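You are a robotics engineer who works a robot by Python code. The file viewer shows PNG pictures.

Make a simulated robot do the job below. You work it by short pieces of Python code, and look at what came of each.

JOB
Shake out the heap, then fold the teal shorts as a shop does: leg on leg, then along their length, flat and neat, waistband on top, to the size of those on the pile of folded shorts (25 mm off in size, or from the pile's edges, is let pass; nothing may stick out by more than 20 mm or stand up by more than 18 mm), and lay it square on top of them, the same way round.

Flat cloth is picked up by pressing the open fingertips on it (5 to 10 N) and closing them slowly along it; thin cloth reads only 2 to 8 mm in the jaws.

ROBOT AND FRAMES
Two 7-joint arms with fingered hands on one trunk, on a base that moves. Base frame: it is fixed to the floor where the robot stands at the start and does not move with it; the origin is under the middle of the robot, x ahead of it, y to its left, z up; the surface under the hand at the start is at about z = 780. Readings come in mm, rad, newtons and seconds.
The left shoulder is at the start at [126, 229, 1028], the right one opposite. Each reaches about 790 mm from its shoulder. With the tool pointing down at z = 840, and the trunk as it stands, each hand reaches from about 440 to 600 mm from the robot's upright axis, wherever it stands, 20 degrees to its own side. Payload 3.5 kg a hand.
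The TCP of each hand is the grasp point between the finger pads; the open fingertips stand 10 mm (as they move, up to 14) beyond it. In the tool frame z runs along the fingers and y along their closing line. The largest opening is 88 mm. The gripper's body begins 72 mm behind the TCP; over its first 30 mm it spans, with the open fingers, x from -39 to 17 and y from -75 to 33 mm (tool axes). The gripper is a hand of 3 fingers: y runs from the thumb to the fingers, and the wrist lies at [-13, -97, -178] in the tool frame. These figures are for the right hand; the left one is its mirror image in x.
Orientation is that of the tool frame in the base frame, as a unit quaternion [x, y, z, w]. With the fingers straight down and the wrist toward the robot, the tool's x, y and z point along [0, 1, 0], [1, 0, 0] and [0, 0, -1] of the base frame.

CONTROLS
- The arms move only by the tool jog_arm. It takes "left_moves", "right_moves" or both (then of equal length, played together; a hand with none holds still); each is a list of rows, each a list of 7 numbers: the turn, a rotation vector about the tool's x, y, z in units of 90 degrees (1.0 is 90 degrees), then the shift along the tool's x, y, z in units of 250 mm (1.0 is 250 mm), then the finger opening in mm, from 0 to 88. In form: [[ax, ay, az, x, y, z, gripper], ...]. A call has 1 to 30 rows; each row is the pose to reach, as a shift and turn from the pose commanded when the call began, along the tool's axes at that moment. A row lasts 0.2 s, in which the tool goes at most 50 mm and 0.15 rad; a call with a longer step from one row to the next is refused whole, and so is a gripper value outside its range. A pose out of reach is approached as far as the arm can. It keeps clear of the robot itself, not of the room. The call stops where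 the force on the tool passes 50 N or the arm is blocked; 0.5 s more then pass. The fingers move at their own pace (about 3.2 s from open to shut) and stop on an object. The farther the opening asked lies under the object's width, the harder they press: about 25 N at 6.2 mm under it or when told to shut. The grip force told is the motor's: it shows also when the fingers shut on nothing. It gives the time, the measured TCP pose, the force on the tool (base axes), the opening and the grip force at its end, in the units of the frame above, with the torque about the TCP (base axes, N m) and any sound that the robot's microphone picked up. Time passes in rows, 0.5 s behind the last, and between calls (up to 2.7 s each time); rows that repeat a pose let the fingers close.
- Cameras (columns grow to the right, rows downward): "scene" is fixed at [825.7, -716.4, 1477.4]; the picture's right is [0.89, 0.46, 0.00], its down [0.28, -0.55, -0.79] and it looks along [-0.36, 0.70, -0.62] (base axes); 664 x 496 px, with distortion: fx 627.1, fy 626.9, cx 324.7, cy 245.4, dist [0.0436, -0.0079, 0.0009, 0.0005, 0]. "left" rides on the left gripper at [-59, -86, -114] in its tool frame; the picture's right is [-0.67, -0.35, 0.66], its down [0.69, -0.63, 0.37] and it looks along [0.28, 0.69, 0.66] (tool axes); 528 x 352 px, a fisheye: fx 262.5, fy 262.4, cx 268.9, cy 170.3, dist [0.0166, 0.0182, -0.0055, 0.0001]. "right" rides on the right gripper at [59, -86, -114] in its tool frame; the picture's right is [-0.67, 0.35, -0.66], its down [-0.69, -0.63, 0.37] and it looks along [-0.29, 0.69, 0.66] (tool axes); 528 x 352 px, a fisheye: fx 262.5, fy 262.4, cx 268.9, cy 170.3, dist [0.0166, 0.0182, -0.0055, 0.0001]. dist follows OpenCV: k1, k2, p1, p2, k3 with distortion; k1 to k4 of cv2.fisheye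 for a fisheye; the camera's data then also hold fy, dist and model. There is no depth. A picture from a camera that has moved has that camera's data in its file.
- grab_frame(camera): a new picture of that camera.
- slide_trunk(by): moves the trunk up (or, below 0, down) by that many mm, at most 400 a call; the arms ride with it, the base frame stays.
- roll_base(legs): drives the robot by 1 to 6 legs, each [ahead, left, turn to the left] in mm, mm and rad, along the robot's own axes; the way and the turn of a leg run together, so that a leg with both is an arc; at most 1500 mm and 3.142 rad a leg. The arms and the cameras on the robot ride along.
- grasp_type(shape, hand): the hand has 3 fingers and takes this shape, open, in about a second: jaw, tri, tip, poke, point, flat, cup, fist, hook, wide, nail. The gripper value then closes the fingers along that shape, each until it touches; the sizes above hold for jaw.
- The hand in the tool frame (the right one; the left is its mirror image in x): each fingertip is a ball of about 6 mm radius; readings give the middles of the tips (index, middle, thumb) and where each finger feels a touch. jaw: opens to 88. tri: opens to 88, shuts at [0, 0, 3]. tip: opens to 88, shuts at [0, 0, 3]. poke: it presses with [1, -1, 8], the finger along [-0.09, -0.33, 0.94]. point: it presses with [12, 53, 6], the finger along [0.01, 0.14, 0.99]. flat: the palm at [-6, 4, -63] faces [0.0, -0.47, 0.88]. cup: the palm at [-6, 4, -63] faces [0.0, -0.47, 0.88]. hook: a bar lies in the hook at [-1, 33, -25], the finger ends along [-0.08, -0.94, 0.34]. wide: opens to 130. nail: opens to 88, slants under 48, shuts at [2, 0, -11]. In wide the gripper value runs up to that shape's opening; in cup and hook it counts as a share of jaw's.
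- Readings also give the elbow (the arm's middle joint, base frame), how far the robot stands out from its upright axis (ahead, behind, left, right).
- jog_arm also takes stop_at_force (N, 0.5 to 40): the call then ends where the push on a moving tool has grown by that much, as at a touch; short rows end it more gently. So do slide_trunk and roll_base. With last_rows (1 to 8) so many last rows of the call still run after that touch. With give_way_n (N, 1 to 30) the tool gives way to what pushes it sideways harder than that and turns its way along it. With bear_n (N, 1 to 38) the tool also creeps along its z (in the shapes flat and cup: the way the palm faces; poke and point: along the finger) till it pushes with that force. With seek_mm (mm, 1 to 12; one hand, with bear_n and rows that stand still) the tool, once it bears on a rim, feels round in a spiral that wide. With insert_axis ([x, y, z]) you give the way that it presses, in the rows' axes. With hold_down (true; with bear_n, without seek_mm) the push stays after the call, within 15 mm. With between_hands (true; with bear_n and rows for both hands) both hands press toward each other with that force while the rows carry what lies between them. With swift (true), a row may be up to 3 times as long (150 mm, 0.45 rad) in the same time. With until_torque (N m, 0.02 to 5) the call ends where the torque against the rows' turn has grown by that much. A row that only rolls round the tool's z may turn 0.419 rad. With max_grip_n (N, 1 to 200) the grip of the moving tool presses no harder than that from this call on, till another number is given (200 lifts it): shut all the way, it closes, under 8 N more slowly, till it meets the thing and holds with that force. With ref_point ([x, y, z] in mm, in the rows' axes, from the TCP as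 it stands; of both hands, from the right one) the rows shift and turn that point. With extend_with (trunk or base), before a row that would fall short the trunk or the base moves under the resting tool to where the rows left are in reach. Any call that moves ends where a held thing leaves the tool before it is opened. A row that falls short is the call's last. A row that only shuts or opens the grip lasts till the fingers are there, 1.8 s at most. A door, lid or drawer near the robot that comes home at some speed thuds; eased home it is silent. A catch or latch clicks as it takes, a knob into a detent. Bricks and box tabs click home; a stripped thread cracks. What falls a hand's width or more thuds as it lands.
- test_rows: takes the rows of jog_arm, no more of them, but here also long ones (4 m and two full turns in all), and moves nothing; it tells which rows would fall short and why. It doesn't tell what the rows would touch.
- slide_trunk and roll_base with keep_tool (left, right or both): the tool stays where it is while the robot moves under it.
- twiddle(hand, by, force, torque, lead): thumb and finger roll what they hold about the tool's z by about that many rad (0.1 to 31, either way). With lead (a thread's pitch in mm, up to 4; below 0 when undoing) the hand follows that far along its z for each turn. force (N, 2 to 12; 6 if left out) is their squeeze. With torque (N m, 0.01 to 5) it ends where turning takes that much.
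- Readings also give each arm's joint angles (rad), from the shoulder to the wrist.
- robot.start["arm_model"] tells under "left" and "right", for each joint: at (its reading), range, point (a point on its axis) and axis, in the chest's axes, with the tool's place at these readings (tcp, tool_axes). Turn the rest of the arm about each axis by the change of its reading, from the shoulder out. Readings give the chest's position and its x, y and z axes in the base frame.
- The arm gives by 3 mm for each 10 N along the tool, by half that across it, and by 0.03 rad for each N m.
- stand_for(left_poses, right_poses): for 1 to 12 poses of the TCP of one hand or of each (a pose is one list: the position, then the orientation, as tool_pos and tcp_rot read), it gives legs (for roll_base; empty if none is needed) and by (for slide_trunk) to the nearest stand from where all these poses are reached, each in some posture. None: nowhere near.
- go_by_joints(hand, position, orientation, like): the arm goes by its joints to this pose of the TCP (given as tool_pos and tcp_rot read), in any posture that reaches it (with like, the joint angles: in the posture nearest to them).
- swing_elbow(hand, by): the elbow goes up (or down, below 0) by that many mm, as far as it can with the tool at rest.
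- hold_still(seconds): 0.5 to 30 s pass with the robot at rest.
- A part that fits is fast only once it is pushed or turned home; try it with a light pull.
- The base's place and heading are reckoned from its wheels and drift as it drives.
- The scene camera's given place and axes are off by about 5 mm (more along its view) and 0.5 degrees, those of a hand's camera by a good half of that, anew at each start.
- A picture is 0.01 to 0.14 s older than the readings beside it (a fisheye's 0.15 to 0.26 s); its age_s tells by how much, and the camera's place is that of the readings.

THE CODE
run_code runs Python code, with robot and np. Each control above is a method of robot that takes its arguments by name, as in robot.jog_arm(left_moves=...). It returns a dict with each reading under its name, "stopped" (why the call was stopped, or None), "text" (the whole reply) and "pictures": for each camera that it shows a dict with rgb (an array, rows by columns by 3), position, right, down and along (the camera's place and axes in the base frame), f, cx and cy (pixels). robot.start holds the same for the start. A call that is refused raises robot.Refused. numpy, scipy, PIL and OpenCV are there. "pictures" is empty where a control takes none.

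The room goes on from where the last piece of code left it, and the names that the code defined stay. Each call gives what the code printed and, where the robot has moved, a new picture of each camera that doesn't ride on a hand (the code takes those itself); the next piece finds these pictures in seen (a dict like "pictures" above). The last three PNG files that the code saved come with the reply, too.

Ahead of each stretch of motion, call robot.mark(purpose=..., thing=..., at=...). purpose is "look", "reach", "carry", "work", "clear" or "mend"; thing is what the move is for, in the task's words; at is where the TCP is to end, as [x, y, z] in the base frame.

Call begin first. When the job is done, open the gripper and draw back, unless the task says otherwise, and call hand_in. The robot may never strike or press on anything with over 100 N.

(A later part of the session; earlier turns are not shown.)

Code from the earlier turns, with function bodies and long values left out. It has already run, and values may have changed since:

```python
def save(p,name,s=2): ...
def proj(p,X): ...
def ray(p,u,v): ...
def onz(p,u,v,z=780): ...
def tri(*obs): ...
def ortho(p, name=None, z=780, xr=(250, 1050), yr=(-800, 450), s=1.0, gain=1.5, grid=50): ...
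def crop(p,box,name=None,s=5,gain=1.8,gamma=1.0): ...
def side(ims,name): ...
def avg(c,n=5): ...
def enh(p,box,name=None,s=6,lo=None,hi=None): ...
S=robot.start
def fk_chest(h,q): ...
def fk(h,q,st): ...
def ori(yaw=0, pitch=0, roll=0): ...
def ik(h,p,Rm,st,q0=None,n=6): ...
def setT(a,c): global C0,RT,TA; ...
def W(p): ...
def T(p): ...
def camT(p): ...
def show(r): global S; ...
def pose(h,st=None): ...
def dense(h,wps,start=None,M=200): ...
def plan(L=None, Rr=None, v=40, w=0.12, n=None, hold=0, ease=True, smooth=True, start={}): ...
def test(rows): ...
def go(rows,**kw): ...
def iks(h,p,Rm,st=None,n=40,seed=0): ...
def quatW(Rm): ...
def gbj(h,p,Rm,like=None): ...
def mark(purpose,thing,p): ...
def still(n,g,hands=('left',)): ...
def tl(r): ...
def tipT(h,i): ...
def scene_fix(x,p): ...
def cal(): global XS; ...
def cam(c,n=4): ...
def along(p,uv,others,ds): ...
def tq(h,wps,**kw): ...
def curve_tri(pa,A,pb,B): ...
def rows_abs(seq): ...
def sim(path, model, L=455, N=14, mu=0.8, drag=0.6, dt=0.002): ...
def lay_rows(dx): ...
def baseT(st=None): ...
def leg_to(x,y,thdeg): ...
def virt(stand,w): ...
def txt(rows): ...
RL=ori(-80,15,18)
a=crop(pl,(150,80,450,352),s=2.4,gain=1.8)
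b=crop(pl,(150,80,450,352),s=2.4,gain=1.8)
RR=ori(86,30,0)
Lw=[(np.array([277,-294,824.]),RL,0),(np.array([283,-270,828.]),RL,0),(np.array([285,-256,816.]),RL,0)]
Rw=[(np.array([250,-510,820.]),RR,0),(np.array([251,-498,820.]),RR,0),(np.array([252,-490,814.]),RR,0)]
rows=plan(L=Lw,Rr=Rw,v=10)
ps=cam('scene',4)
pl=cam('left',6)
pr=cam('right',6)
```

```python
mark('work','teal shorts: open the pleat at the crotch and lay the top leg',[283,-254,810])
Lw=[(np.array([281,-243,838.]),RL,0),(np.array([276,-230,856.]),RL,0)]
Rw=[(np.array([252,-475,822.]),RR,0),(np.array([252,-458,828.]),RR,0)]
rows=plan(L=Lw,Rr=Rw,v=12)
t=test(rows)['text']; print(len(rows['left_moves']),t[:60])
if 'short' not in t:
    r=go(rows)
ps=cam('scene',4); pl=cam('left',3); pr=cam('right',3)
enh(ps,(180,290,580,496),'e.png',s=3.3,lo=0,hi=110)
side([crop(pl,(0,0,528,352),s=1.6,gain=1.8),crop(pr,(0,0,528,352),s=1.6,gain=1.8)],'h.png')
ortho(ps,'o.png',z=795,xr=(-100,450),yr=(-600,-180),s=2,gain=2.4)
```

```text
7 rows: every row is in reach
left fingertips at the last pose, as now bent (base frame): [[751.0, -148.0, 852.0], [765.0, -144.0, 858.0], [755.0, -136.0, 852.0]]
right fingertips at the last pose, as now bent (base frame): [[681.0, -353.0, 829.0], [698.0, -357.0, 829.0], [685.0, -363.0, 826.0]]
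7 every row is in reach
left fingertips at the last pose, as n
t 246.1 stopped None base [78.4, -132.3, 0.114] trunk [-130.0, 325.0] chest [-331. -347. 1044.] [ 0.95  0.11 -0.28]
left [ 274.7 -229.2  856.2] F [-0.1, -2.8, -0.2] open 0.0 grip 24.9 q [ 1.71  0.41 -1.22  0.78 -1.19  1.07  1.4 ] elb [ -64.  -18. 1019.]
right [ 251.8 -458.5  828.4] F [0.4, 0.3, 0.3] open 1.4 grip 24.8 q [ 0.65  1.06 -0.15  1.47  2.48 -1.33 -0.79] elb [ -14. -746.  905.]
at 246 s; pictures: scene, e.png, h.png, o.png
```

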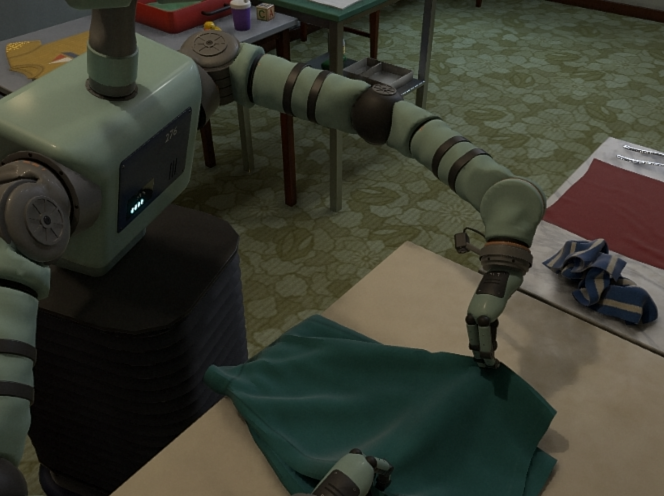

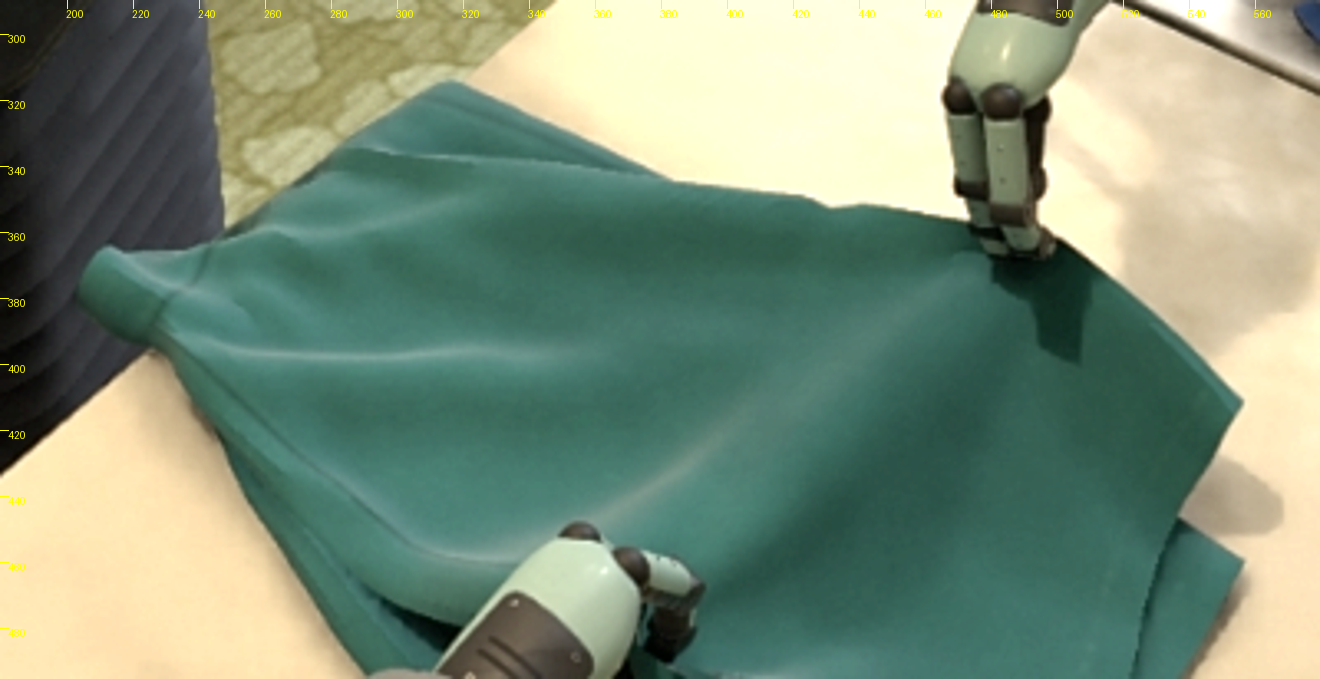

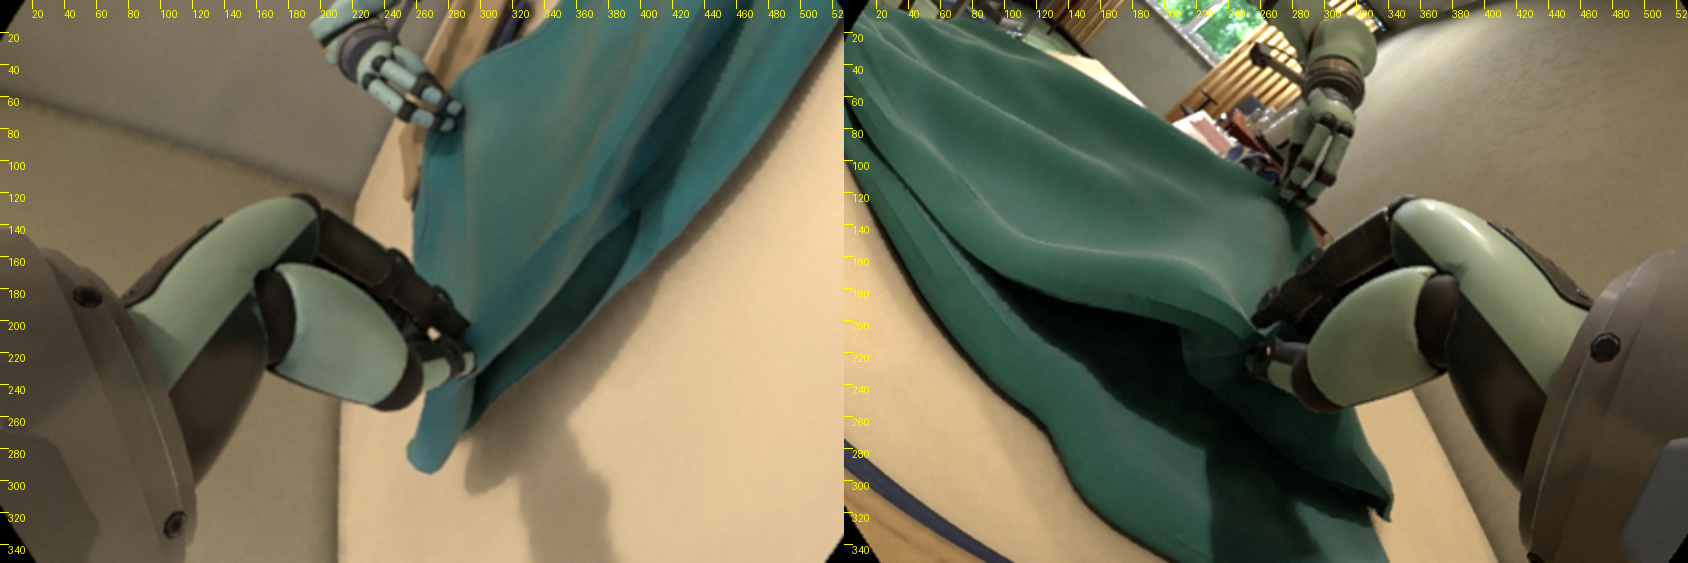

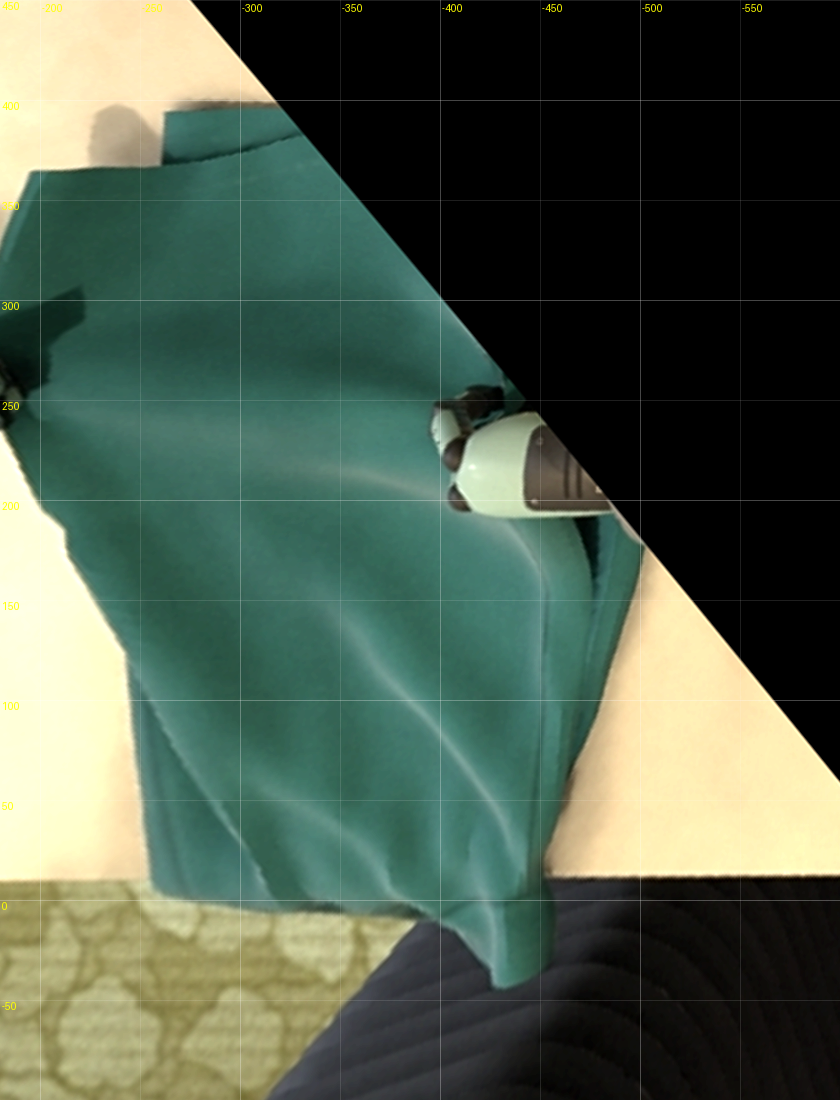

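```python
mark('work','teal shorts: lay the top leg on the bottom leg',[284,-256,810])
Lw=[(np.array([281,-243,832.]),RL,0),(np.array([284,-257,810.]),RL,0)]
Rw=[(np.array([250,-478,822.]),RR,0),(np.array([248,-496,808.]),RR,0)]
rows=plan(L=Lw,Rr=Rw,v=12)
t=test(rows)['text']
if 'short' not in t:
    r=go(rows)
ps=cam('scene',4); pl=cam('left',3); pr=cam('right',3)
enh(ps,(180,290,580,496),'e.png',s=3.3,lo=0,hi=110)
side([crop(pl,(0,0,528,352),s=1.6,gain=1.8),crop(pr,(0,0,528,352),s=1.6,gain=1.8)],'h.png')
ortho(ps,'o.png',z=795,xr=(-100,450),yr=(-600,-180),s=2,gain=2.4)
```

```text
7 rows: every row is in reach
left fingertips at the last pose, as now bent (base frame): [[754.0, -177.0, 806.0], [768.0, -173.0, 811.0], [759.0, -165.0, 806.0]]
right fingertips at the last pose, as now bent (base frame): [[671.0, -389.0, 808.0], [685.0, -393.0, 808.0], [675.0, -398.0, 806.0]]
t 248.0 stopped None base [78.4, -132.3, 0.114] trunk [-130.0, 325.0] chest [-331. -347. 1044.] [ 0.95  0.11 -0.28]
left [ 285.3 -258.   809.8] F [-1.2, -4.0, 1.4] open 0.0 grip 25.0 q [ 1.69  0.22 -1.2   0.52 -1.17  1.08  1.25] elb [-56. -69. 996.]
right [ 248.1 -495.8  808. ] F [1.4, 3.1, -0.5] open 1.4 grip 25.1 q [ 0.57  1.07 -0.09  1.41  2.54 -1.41 -0.87] elb [ -29. -757.  900.]
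at 248 s; pictures: scene, e.png, h.png, o.png
```

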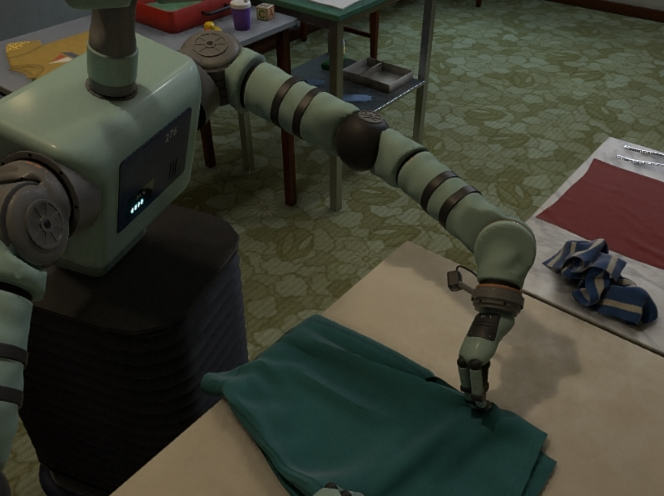

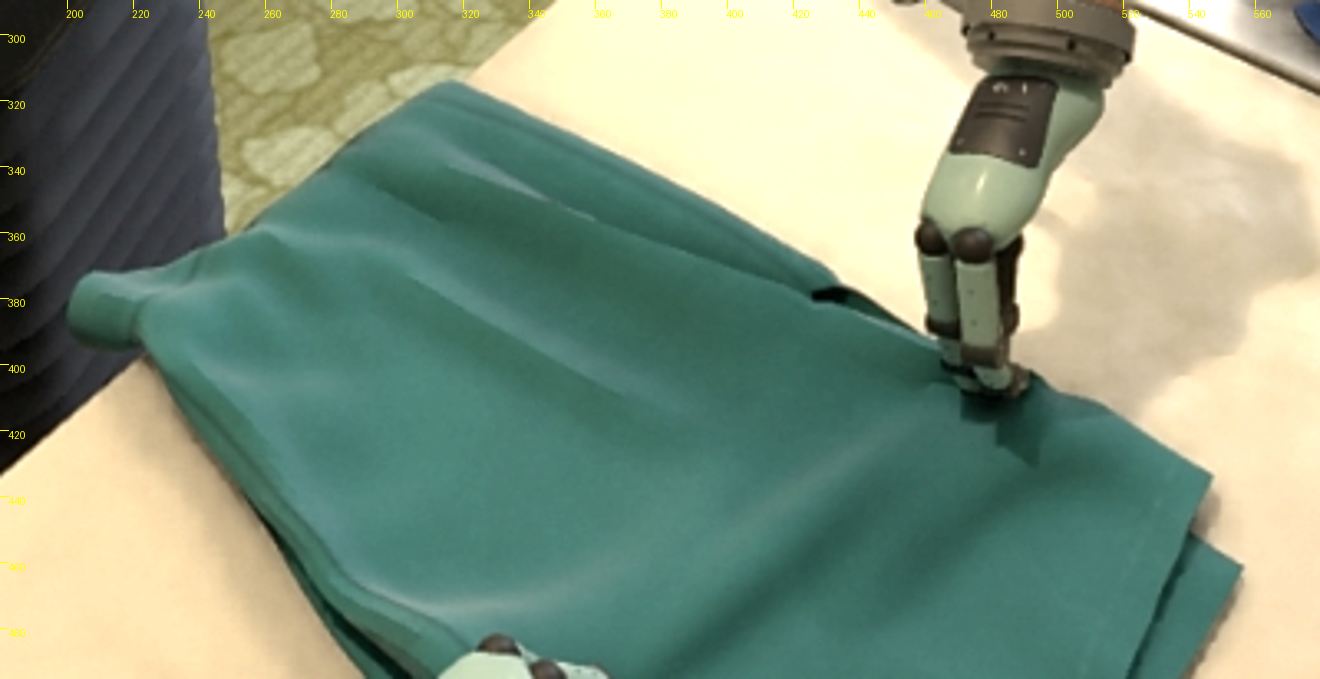

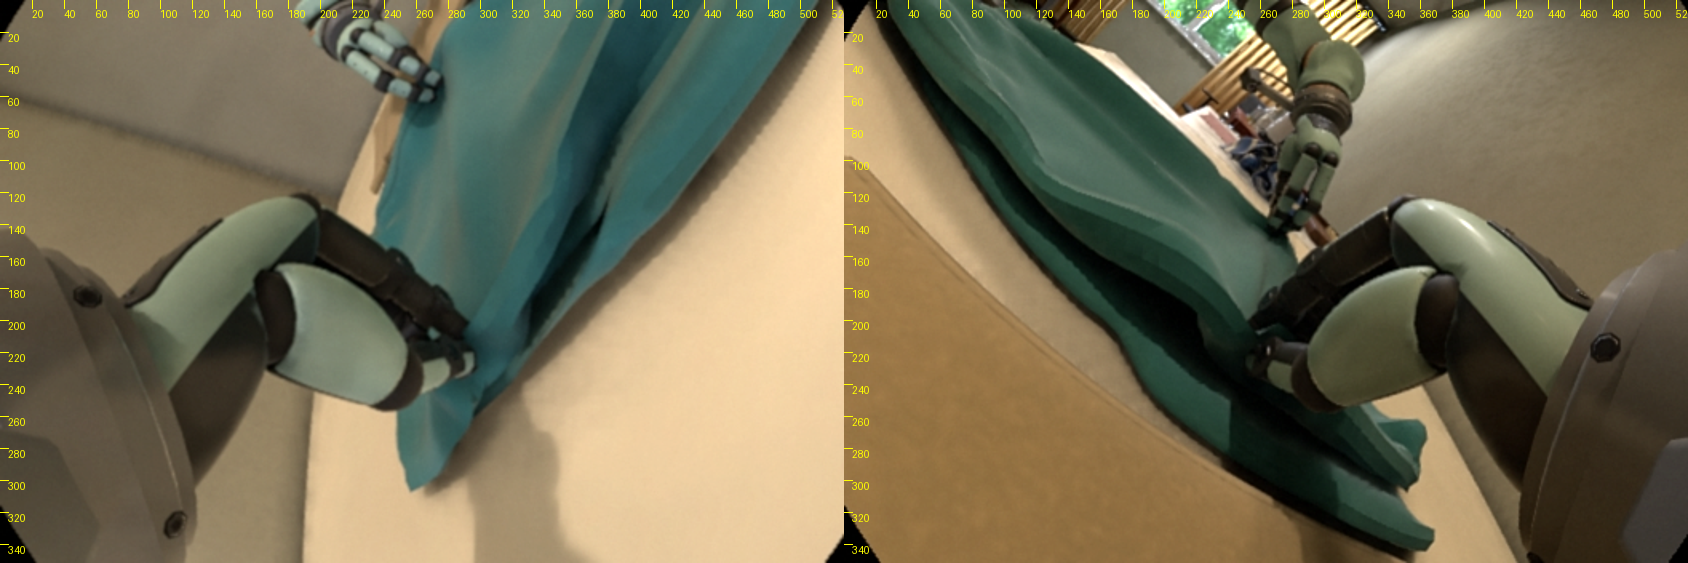

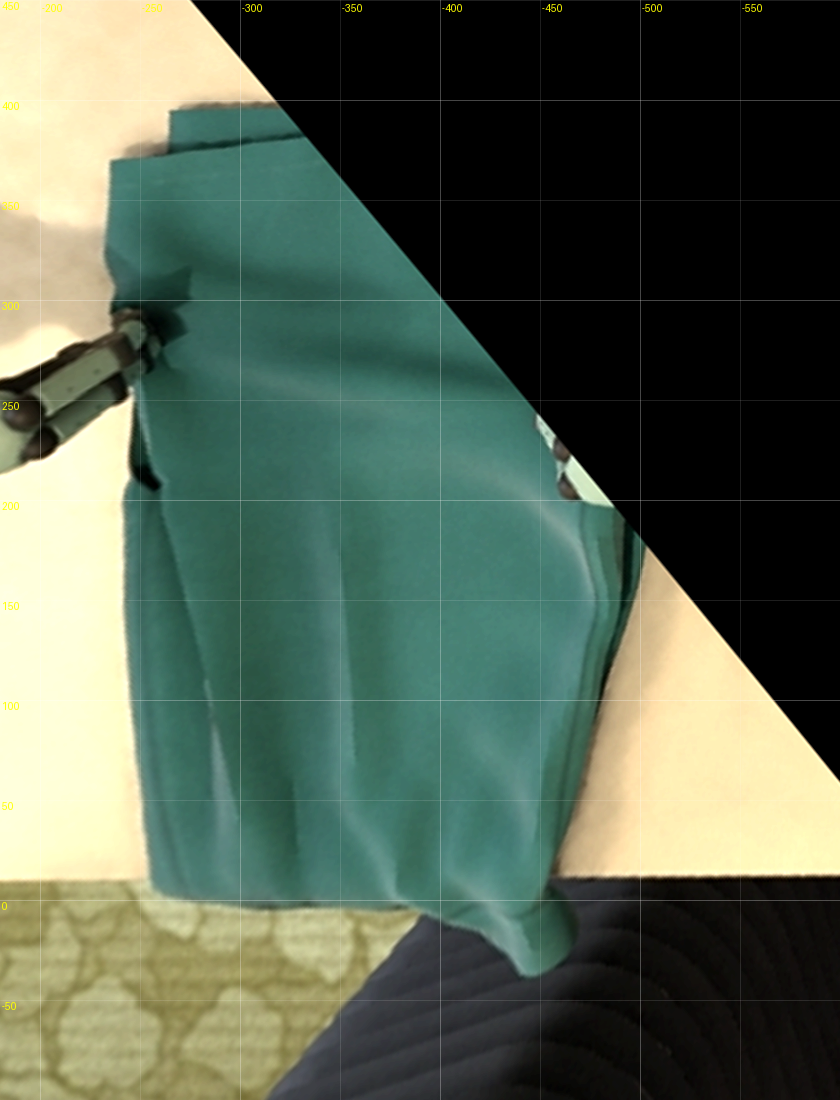

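```python
mark('clear','teal shorts inner edge',[255,-235,880])
pL,_=pose('left')
rows=rows_abs({'left':[(pL+np.array([0,-2,2]),RL,26)]+[(pL+np.array(d),RL,26) for d in ([0,0,8],[-5,4,25],[-16,12,50],[-30,22,70])]})
r=go(rows)
ps=cam('scene',4); pl=cam('left',3); pr=cam('right',3)
enh(ps,(180,290,580,496),'e.png',s=3.3,lo=0,hi=110)
side([crop(pl,(0,0,528,352),s=1.6,gain=1.8),crop(pr,(0,0,528,352),s=1.6,gain=1.8)],'h.png')
ortho(ps,'o.png',z=795,xr=(-100,450),yr=(-600,-180),s=2,gain=2.4)
```

```text
t 249.6 stopped None base [78.4, -132.3, 0.114] trunk [-130.0, 325.0] chest [-331. -347. 1044.] [ 0.95  0.11 -0.28]
left [ 253.5 -235.2  879.7] F [0.9, -1.7, 0.4] open 25.2 grip 0.1 q [ 1.73  0.52 -1.23  0.99 -1.2   1.01  1.55] elb [ -73.   10. 1032.]
right [ 248.5 -496.3  807.3] F [-0.7, 1.1, -0.7] open 1.4 grip 24.8 q [ 0.57  1.07 -0.1   1.41  2.55 -1.41 -0.87] elb [ -29. -757.  900.]
at 250 s; pictures: scene, e.png, h.png, o.png
```

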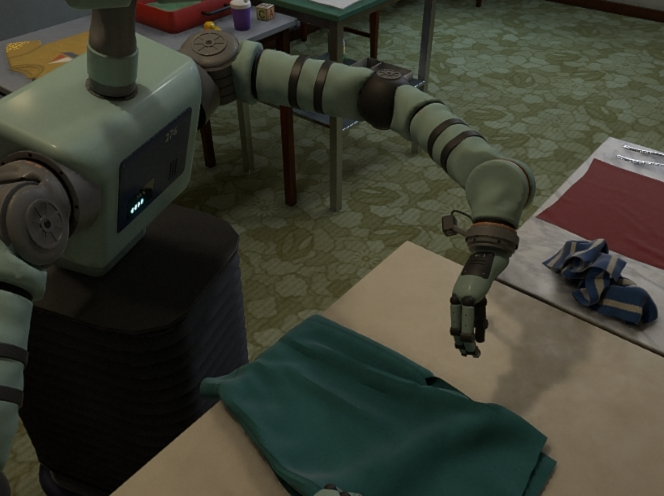

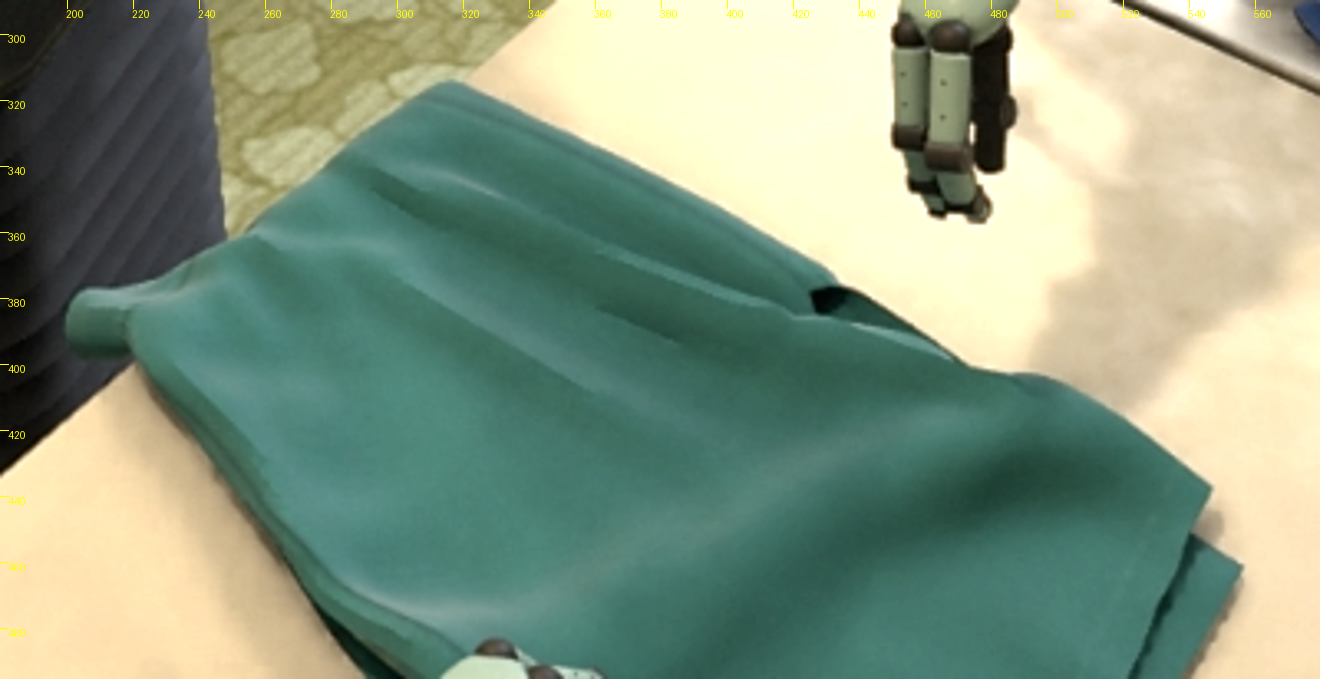

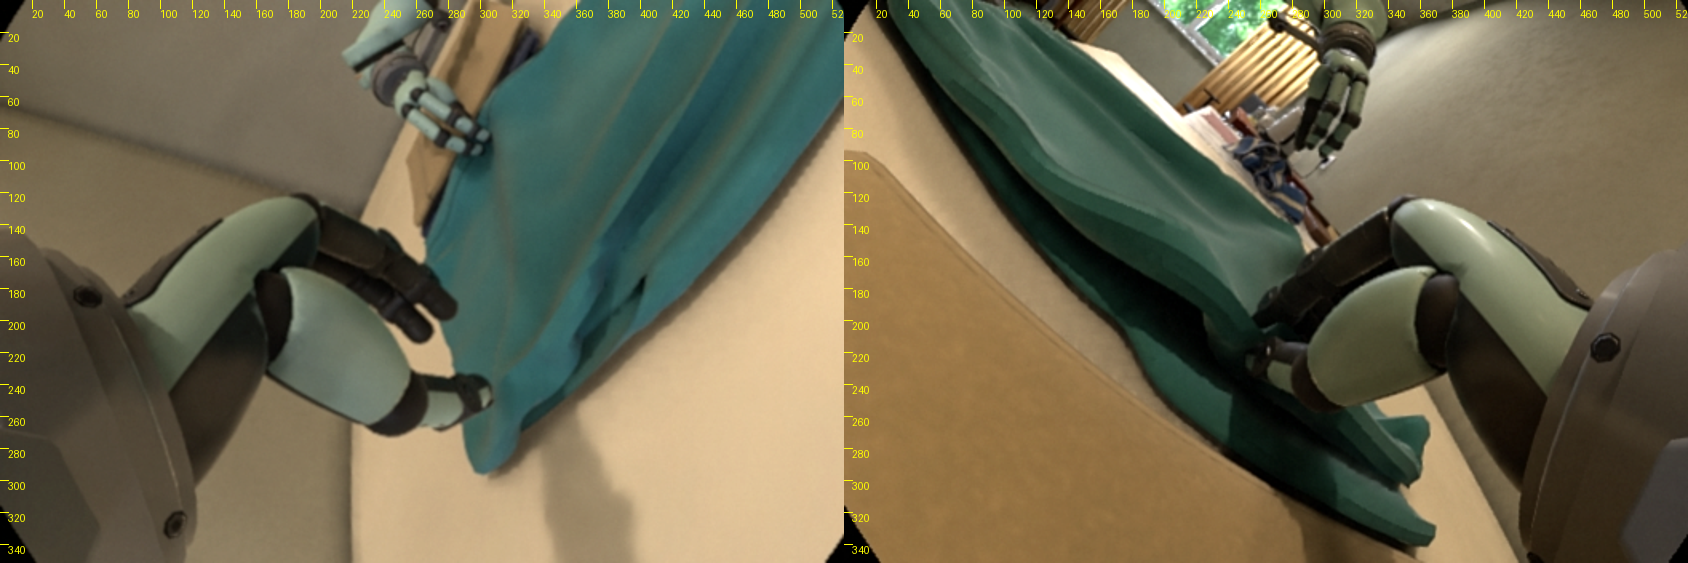

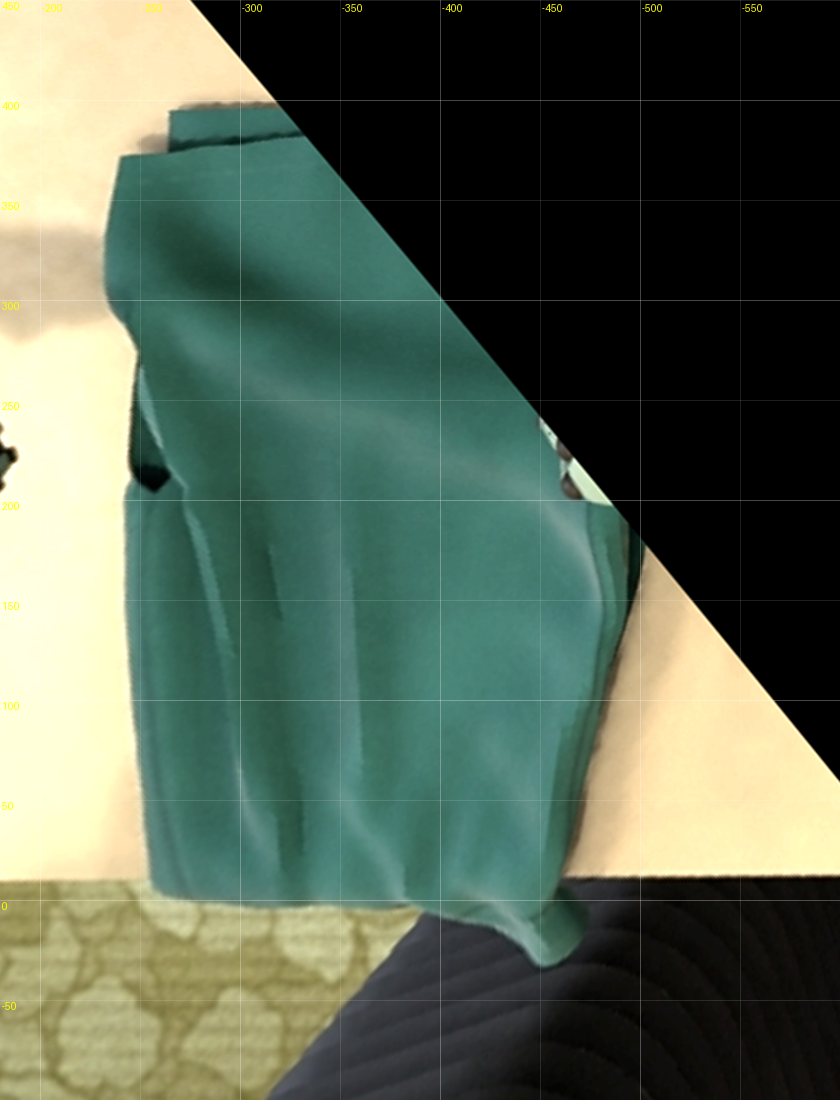

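```python
pr=cam('right',6); pl=cam('left',6)
enh(pr,(240,200,400,352),'r.png',s=6,lo=0,hi=110)
enh(pl,(240,40,440,300),'l.png',s=4,lo=0,hi=130)
print(pr['position'])
for z in (785,795,805): print(z,onz(pr,352,305,z),onz(pr,368,340,z),onz(pr,362,262,z))
```

```text
[ 181.09026173 -624.31027311  863.7       ]
785 [ 414.32987897 -468.59680844  785.        ] [ 422.39032877 -510.0433031   785.        ] [ 555.30505503 -306.06185444  785.        ]
795 [ 384.69333294 -488.38250916  795.        ] [ 391.72958327 -524.56261314  795.        ] [ 507.75552602 -346.50002708  795.        ]
805 [ 355.05678691 -508.16820988  805.        ] [ 361.06883778 -539.08192318  805.        ] [ 460.20599701 -386.93819972  805.        ]
at 250 s; pictures: r.png, l.png
```

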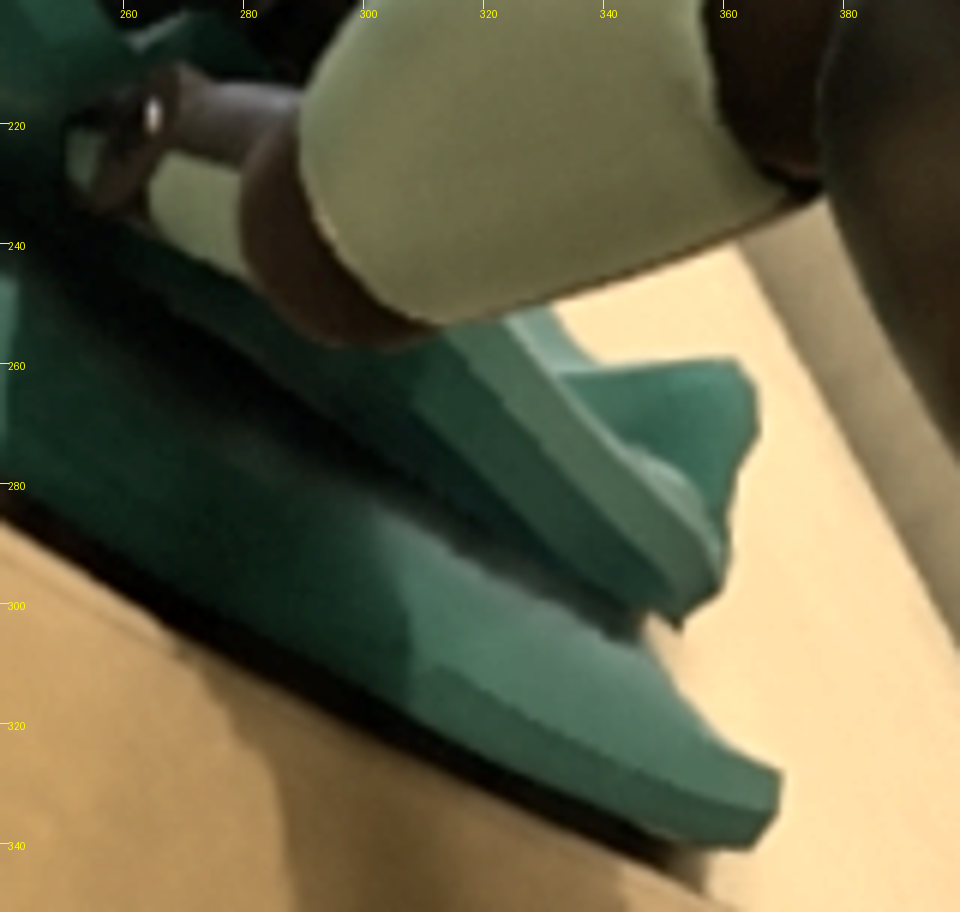

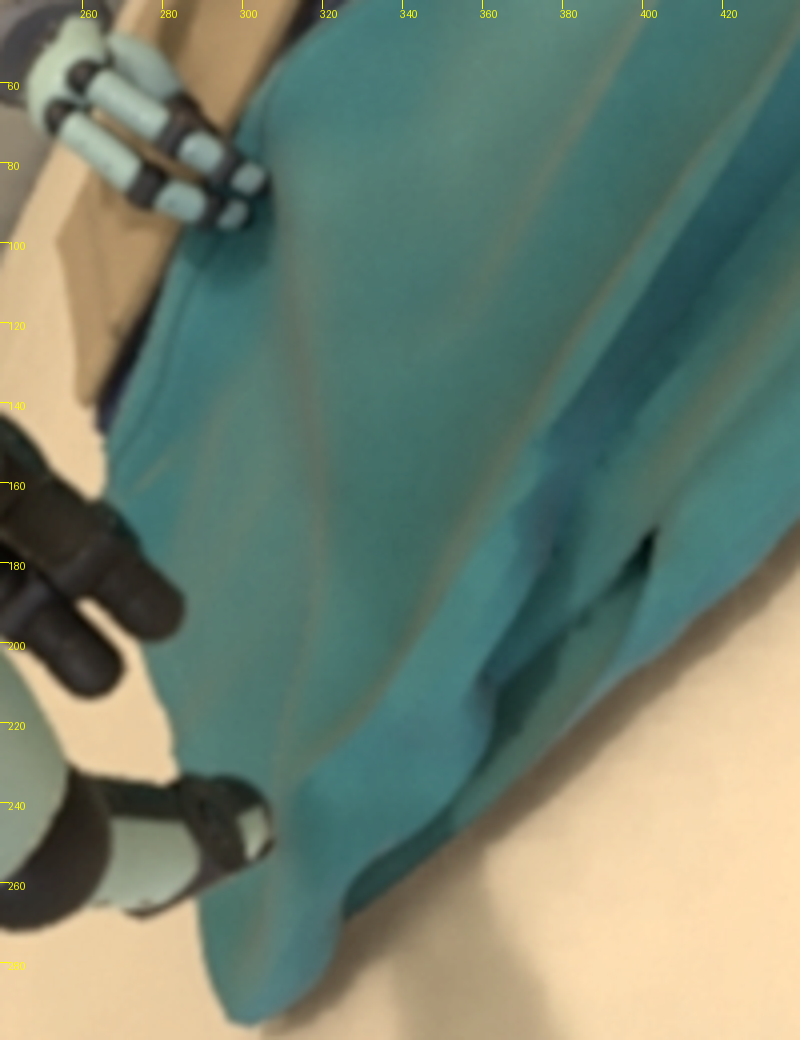

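```python
pR,_=pose('right')
R2=ori(62,22,-8)
wp=[(pR+np.array([0,-2,4]),RR,24),(pR+np.array([0,-10,30]),RR,24),(np.array([300,-505,858.]),ori(74,26,-4),24),(np.array([362,-487,850.]),R2,24)]
chk=plan(Rr=wp+[(np.array([375,-480,802.]),R2,24),(np.array([388,-515,808.]),R2,24)])
print(test(chk)['text'][:80])
mark('clear','teal shorts outer seam',[248,-506,838])
r=go(rows_abs({'right':[(pR+np.array([0,-1,2]),RR,24)]}))
mark('reach','teal shorts: outer hem corner of the top leg',[375,-480,802])
r=go(plan(Rr=wp[1:],v=28))
ps=cam('scene',4); pl=cam('left',3); pr=cam('right',4)
side([crop(pl,(0,0,528,352),s=1.6,gain=1.8),crop(pr,(0,0,528,352),s=1.6,gain=1.8)],'h.png')
ortho(ps,'o.png',z=795,xr=(-100,450),yr=(-600,-180),s=1.6,gain=2.4)
ortho(pr,'o2.png',z=795,xr=(150,460),yr=(-620,-200),s=2.2,gain=2.0)
```

```text
9 rows: every row is in reach
right fingertips at the last pose, as now bent (base frame): [[807.0, -436.0, 807.0], [818.0, -446.0, 809.0], [806.0, -446.0, 807.0]]
every row is in reach
right fingertips at the last pose, as now bent (base frame
t 250.3 stopped None base [78.4, -132.3, 0.114] trunk [-130.0, 325.0] chest [-331. -347. 1044.] [ 0.95  0.11 -0.28]
left [ 253.1 -234.8  880.1] F [1.3, -1.0, 0.3] open 25.2 grip 0.0 q [ 1.73  0.52 -1.23  0.99 -1.2   1.01  1.55] elb [ -73.   10. 1032.]
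right [ 248.7 -497.2  809.8] F [-1.3, 0.5, -1.7] open 18.0 grip 0.1 q [ 0.58  1.07 -0.09  1.41  2.55 -1.41 -0.87] elb [ -28. -758.  901.]
t 252.5 stopped None base [78.4, -132.3, 0.114] trunk [-130.0, 325.0] chest [-331. -347. 1044.] [ 0.95  0.11 -0.28]
left [ 253.3 -234.7  880.1] F [0.1, -1.4, 1.1] open 25.2 grip 0.0 q [ 1.73  0.52 -1.23  1.   -1.2   1.01  1.55] elb [ -73.   10. 1032.]
right [ 362.1 -487.2  850. ] F [-1.6, -0.9, -1.1] open 24.5 grip 0.0 q [ 0.85  1.12 -0.27  1.35  1.99 -1.03 -0.54] elb [  17. -733.  940.]
at 252 s; pictures: scene, h.png, o.png, o2.png
```

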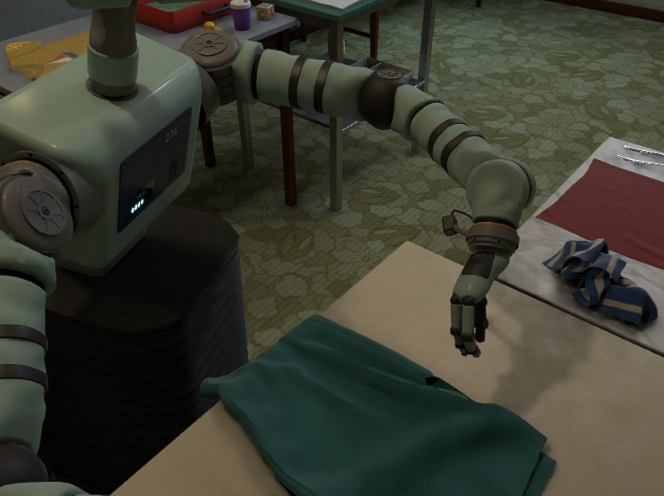

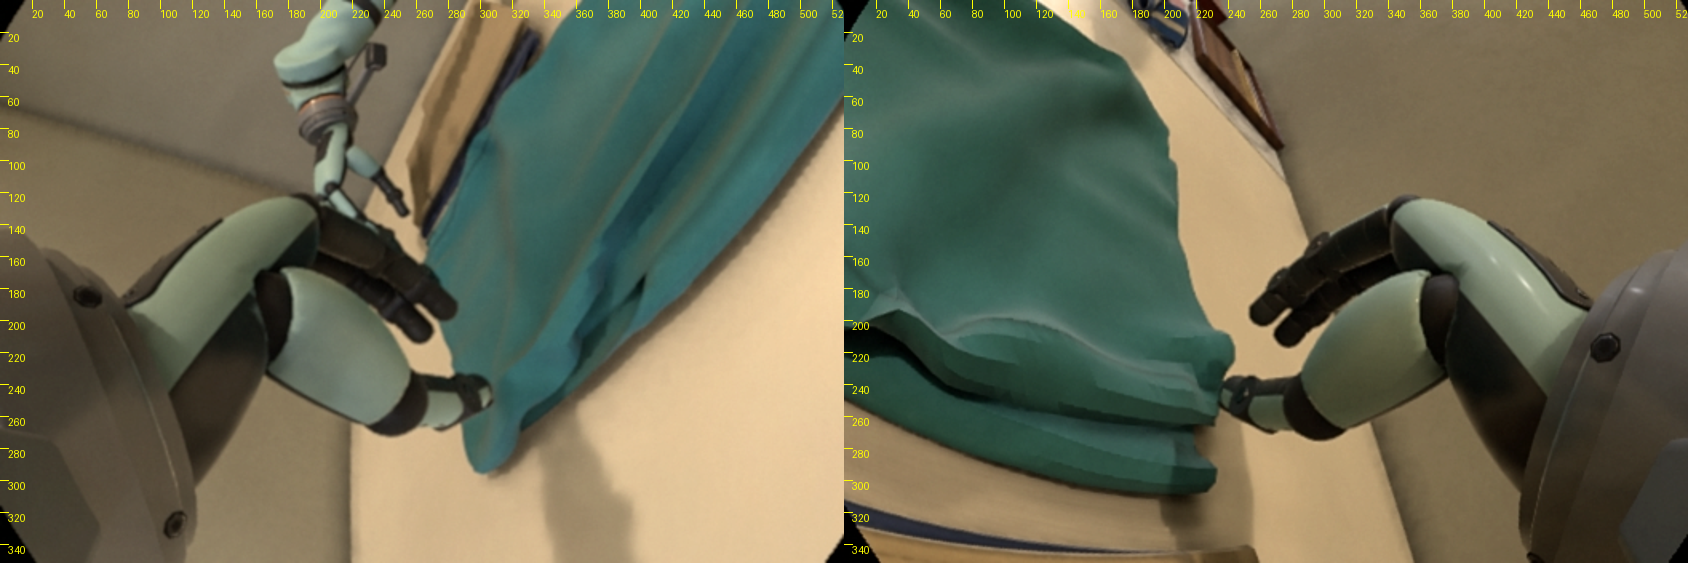

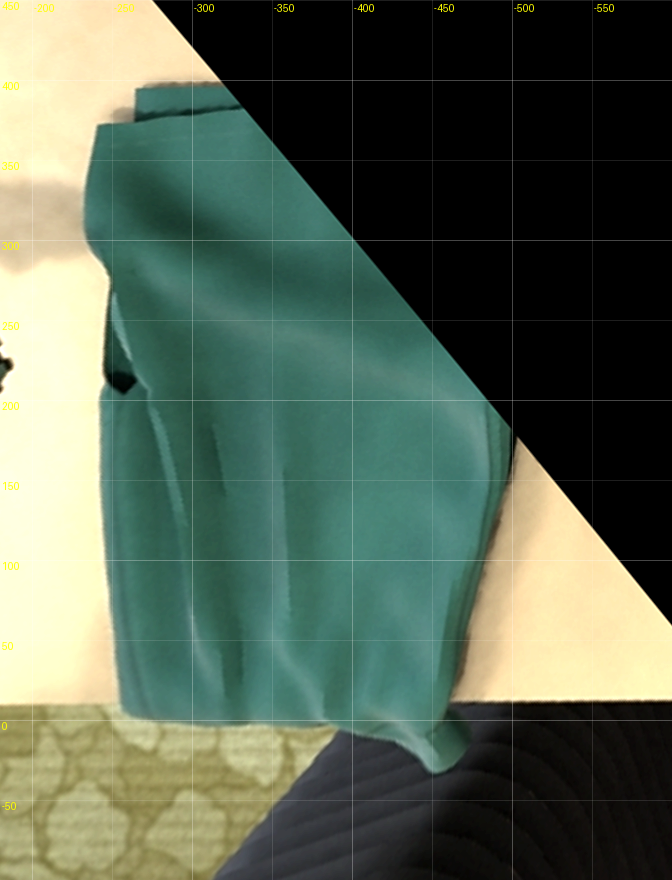

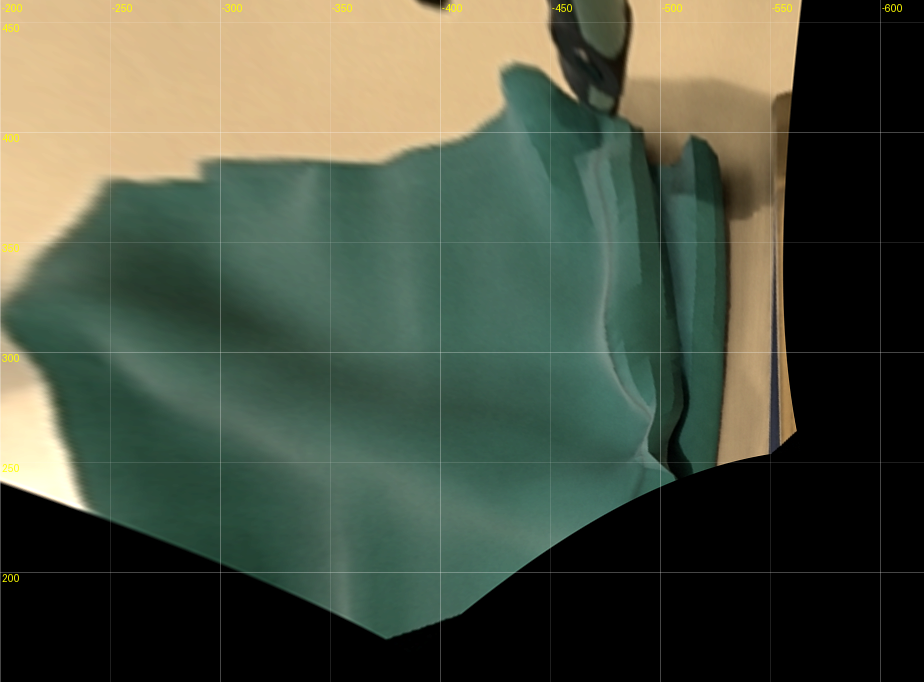

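```python
rows=plan(Rr=[(np.array([376,-488,822.]),R2,24),(np.array([380,-486,803.]),R2,24)],v=18)
r=go(rows)
pr=cam('right',3); a=crop(pr,(120,110,420,352),s=2.4,gain=1.8)
mark('work','teal shorts: pinch the outer hem corner of the top leg',[380,-486,803])
r=go(still(3,[16,8,0],hands=('right',)))
print(S['right_fingertips'])
pr=cam('right',3); b=crop(pr,(120,110,420,352),s=2.4,gain=1.8)
side([a,b],'r.png')
```

```text
t 253.8 stopped None base [78.4, -132.3, 0.114] trunk [-130.0, 325.0] chest [-331. -347. 1044.] [ 0.95  0.11 -0.28]
left [ 253.3 -234.6  880.2] F [-0.1, -2.2, -0.4] open 25.2 grip 0.0 q [ 1.73  0.52 -1.23  1.   -1.2   1.01  1.55] elb [ -73.   10. 1032.]
right [ 380.2 -485.9  802.4] F [-1.2, -0.3, 0.3] open 24.5 grip 0.1 q [ 0.86  1.   -0.26  1.19  1.98 -1.02 -0.71] elb [  23. -708.  915.]
t 255.1 stopped None base [78.4, -132.3, 0.114] trunk [-130.0, 325.0] chest [-331. -347. 1044.] [ 0.95  0.11 -0.28]
left [ 253.2 -234.7  880.1] F [0.0, -1.7, 0.9] open 25.2 grip 0.1 q [ 1.73  0.52 -1.23  1.   -1.2   1.01  1.55] elb [ -73.   10. 1032.]
right [ 380.4 -486.4  802.3] F [0.4, -1.1, 0.2] open 6.5 grip 24.8 q [ 0.86  1.   -0.26  1.19  1.98 -1.02 -0.71] elb [  23. -708.  915.]
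[[3.7, 5.8, 2.0], [-9.5, 7.6, 2.0], [-3.0, 1.2, -2.2]]
at 256 s; pictures: scene, r.png
```

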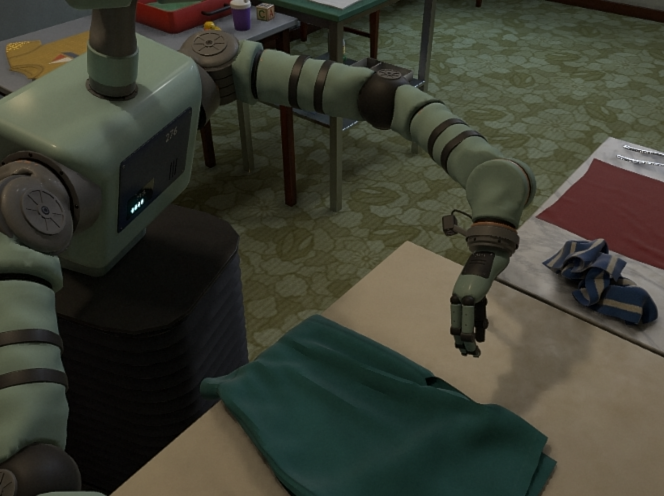

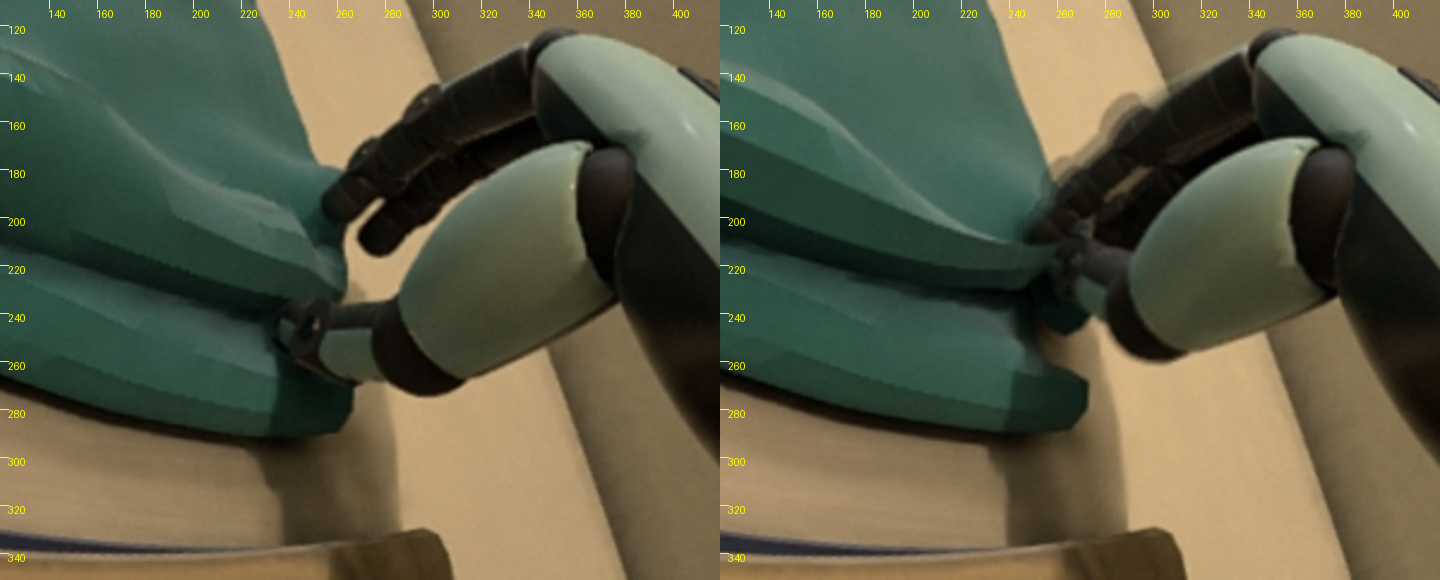

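```python
mark('work','teal shorts: draw the top hem corner onto the bottom one',[388,-520,808])
rows=plan(Rr=[(np.array([383,-494,814.]),R2,0),(np.array([388,-520,812.]),R2,0)],v=9)
r=go(rows)
print(S['right_fingertips'])
ps=cam('scene',4); pl=cam('left',3); pr=cam('right',4)
side([crop(pl,(0,0,528,352),s=1.6,gain=1.8),crop(pr,(0,0,528,352),s=1.6,gain=1.8)],'h.png')
ortho(ps,'o.png',z=795,xr=(-100,450),yr=(-600,-180),s=1.6,gain=2.4)
enh(pr,(160,140,360,320),'r.png',s=5,lo=0,hi=110)
```

```text
t 257.4 stopped None base [78.4, -132.3, 0.114] trunk [-130.0, 325.0] chest [-331. -347. 1044.] [ 0.95  0.11 -0.28]
left [ 253.2 -234.6  880.1] F [0.5, -0.7, 0.2] open 25.2 grip 0.1 q [ 1.73  0.52 -1.23  1.   -1.2   1.01  1.55] elb [ -73.   10. 1032.]
right [ 388.1 -520.   811.9] F [-1.6, 1.6, 0.1] open 0.0 grip 25.3 q [ 0.88  1.02 -0.22  1.09  2.08 -1.12 -0.79] elb [  25. -712.  924.]
[[5.3, 3.9, 3.1], [-10.0, 3.1, 1.3], [-2.5, 1.8, -1.3]]
at 257 s; pictures: scene, h.png, o.png, r.png
```

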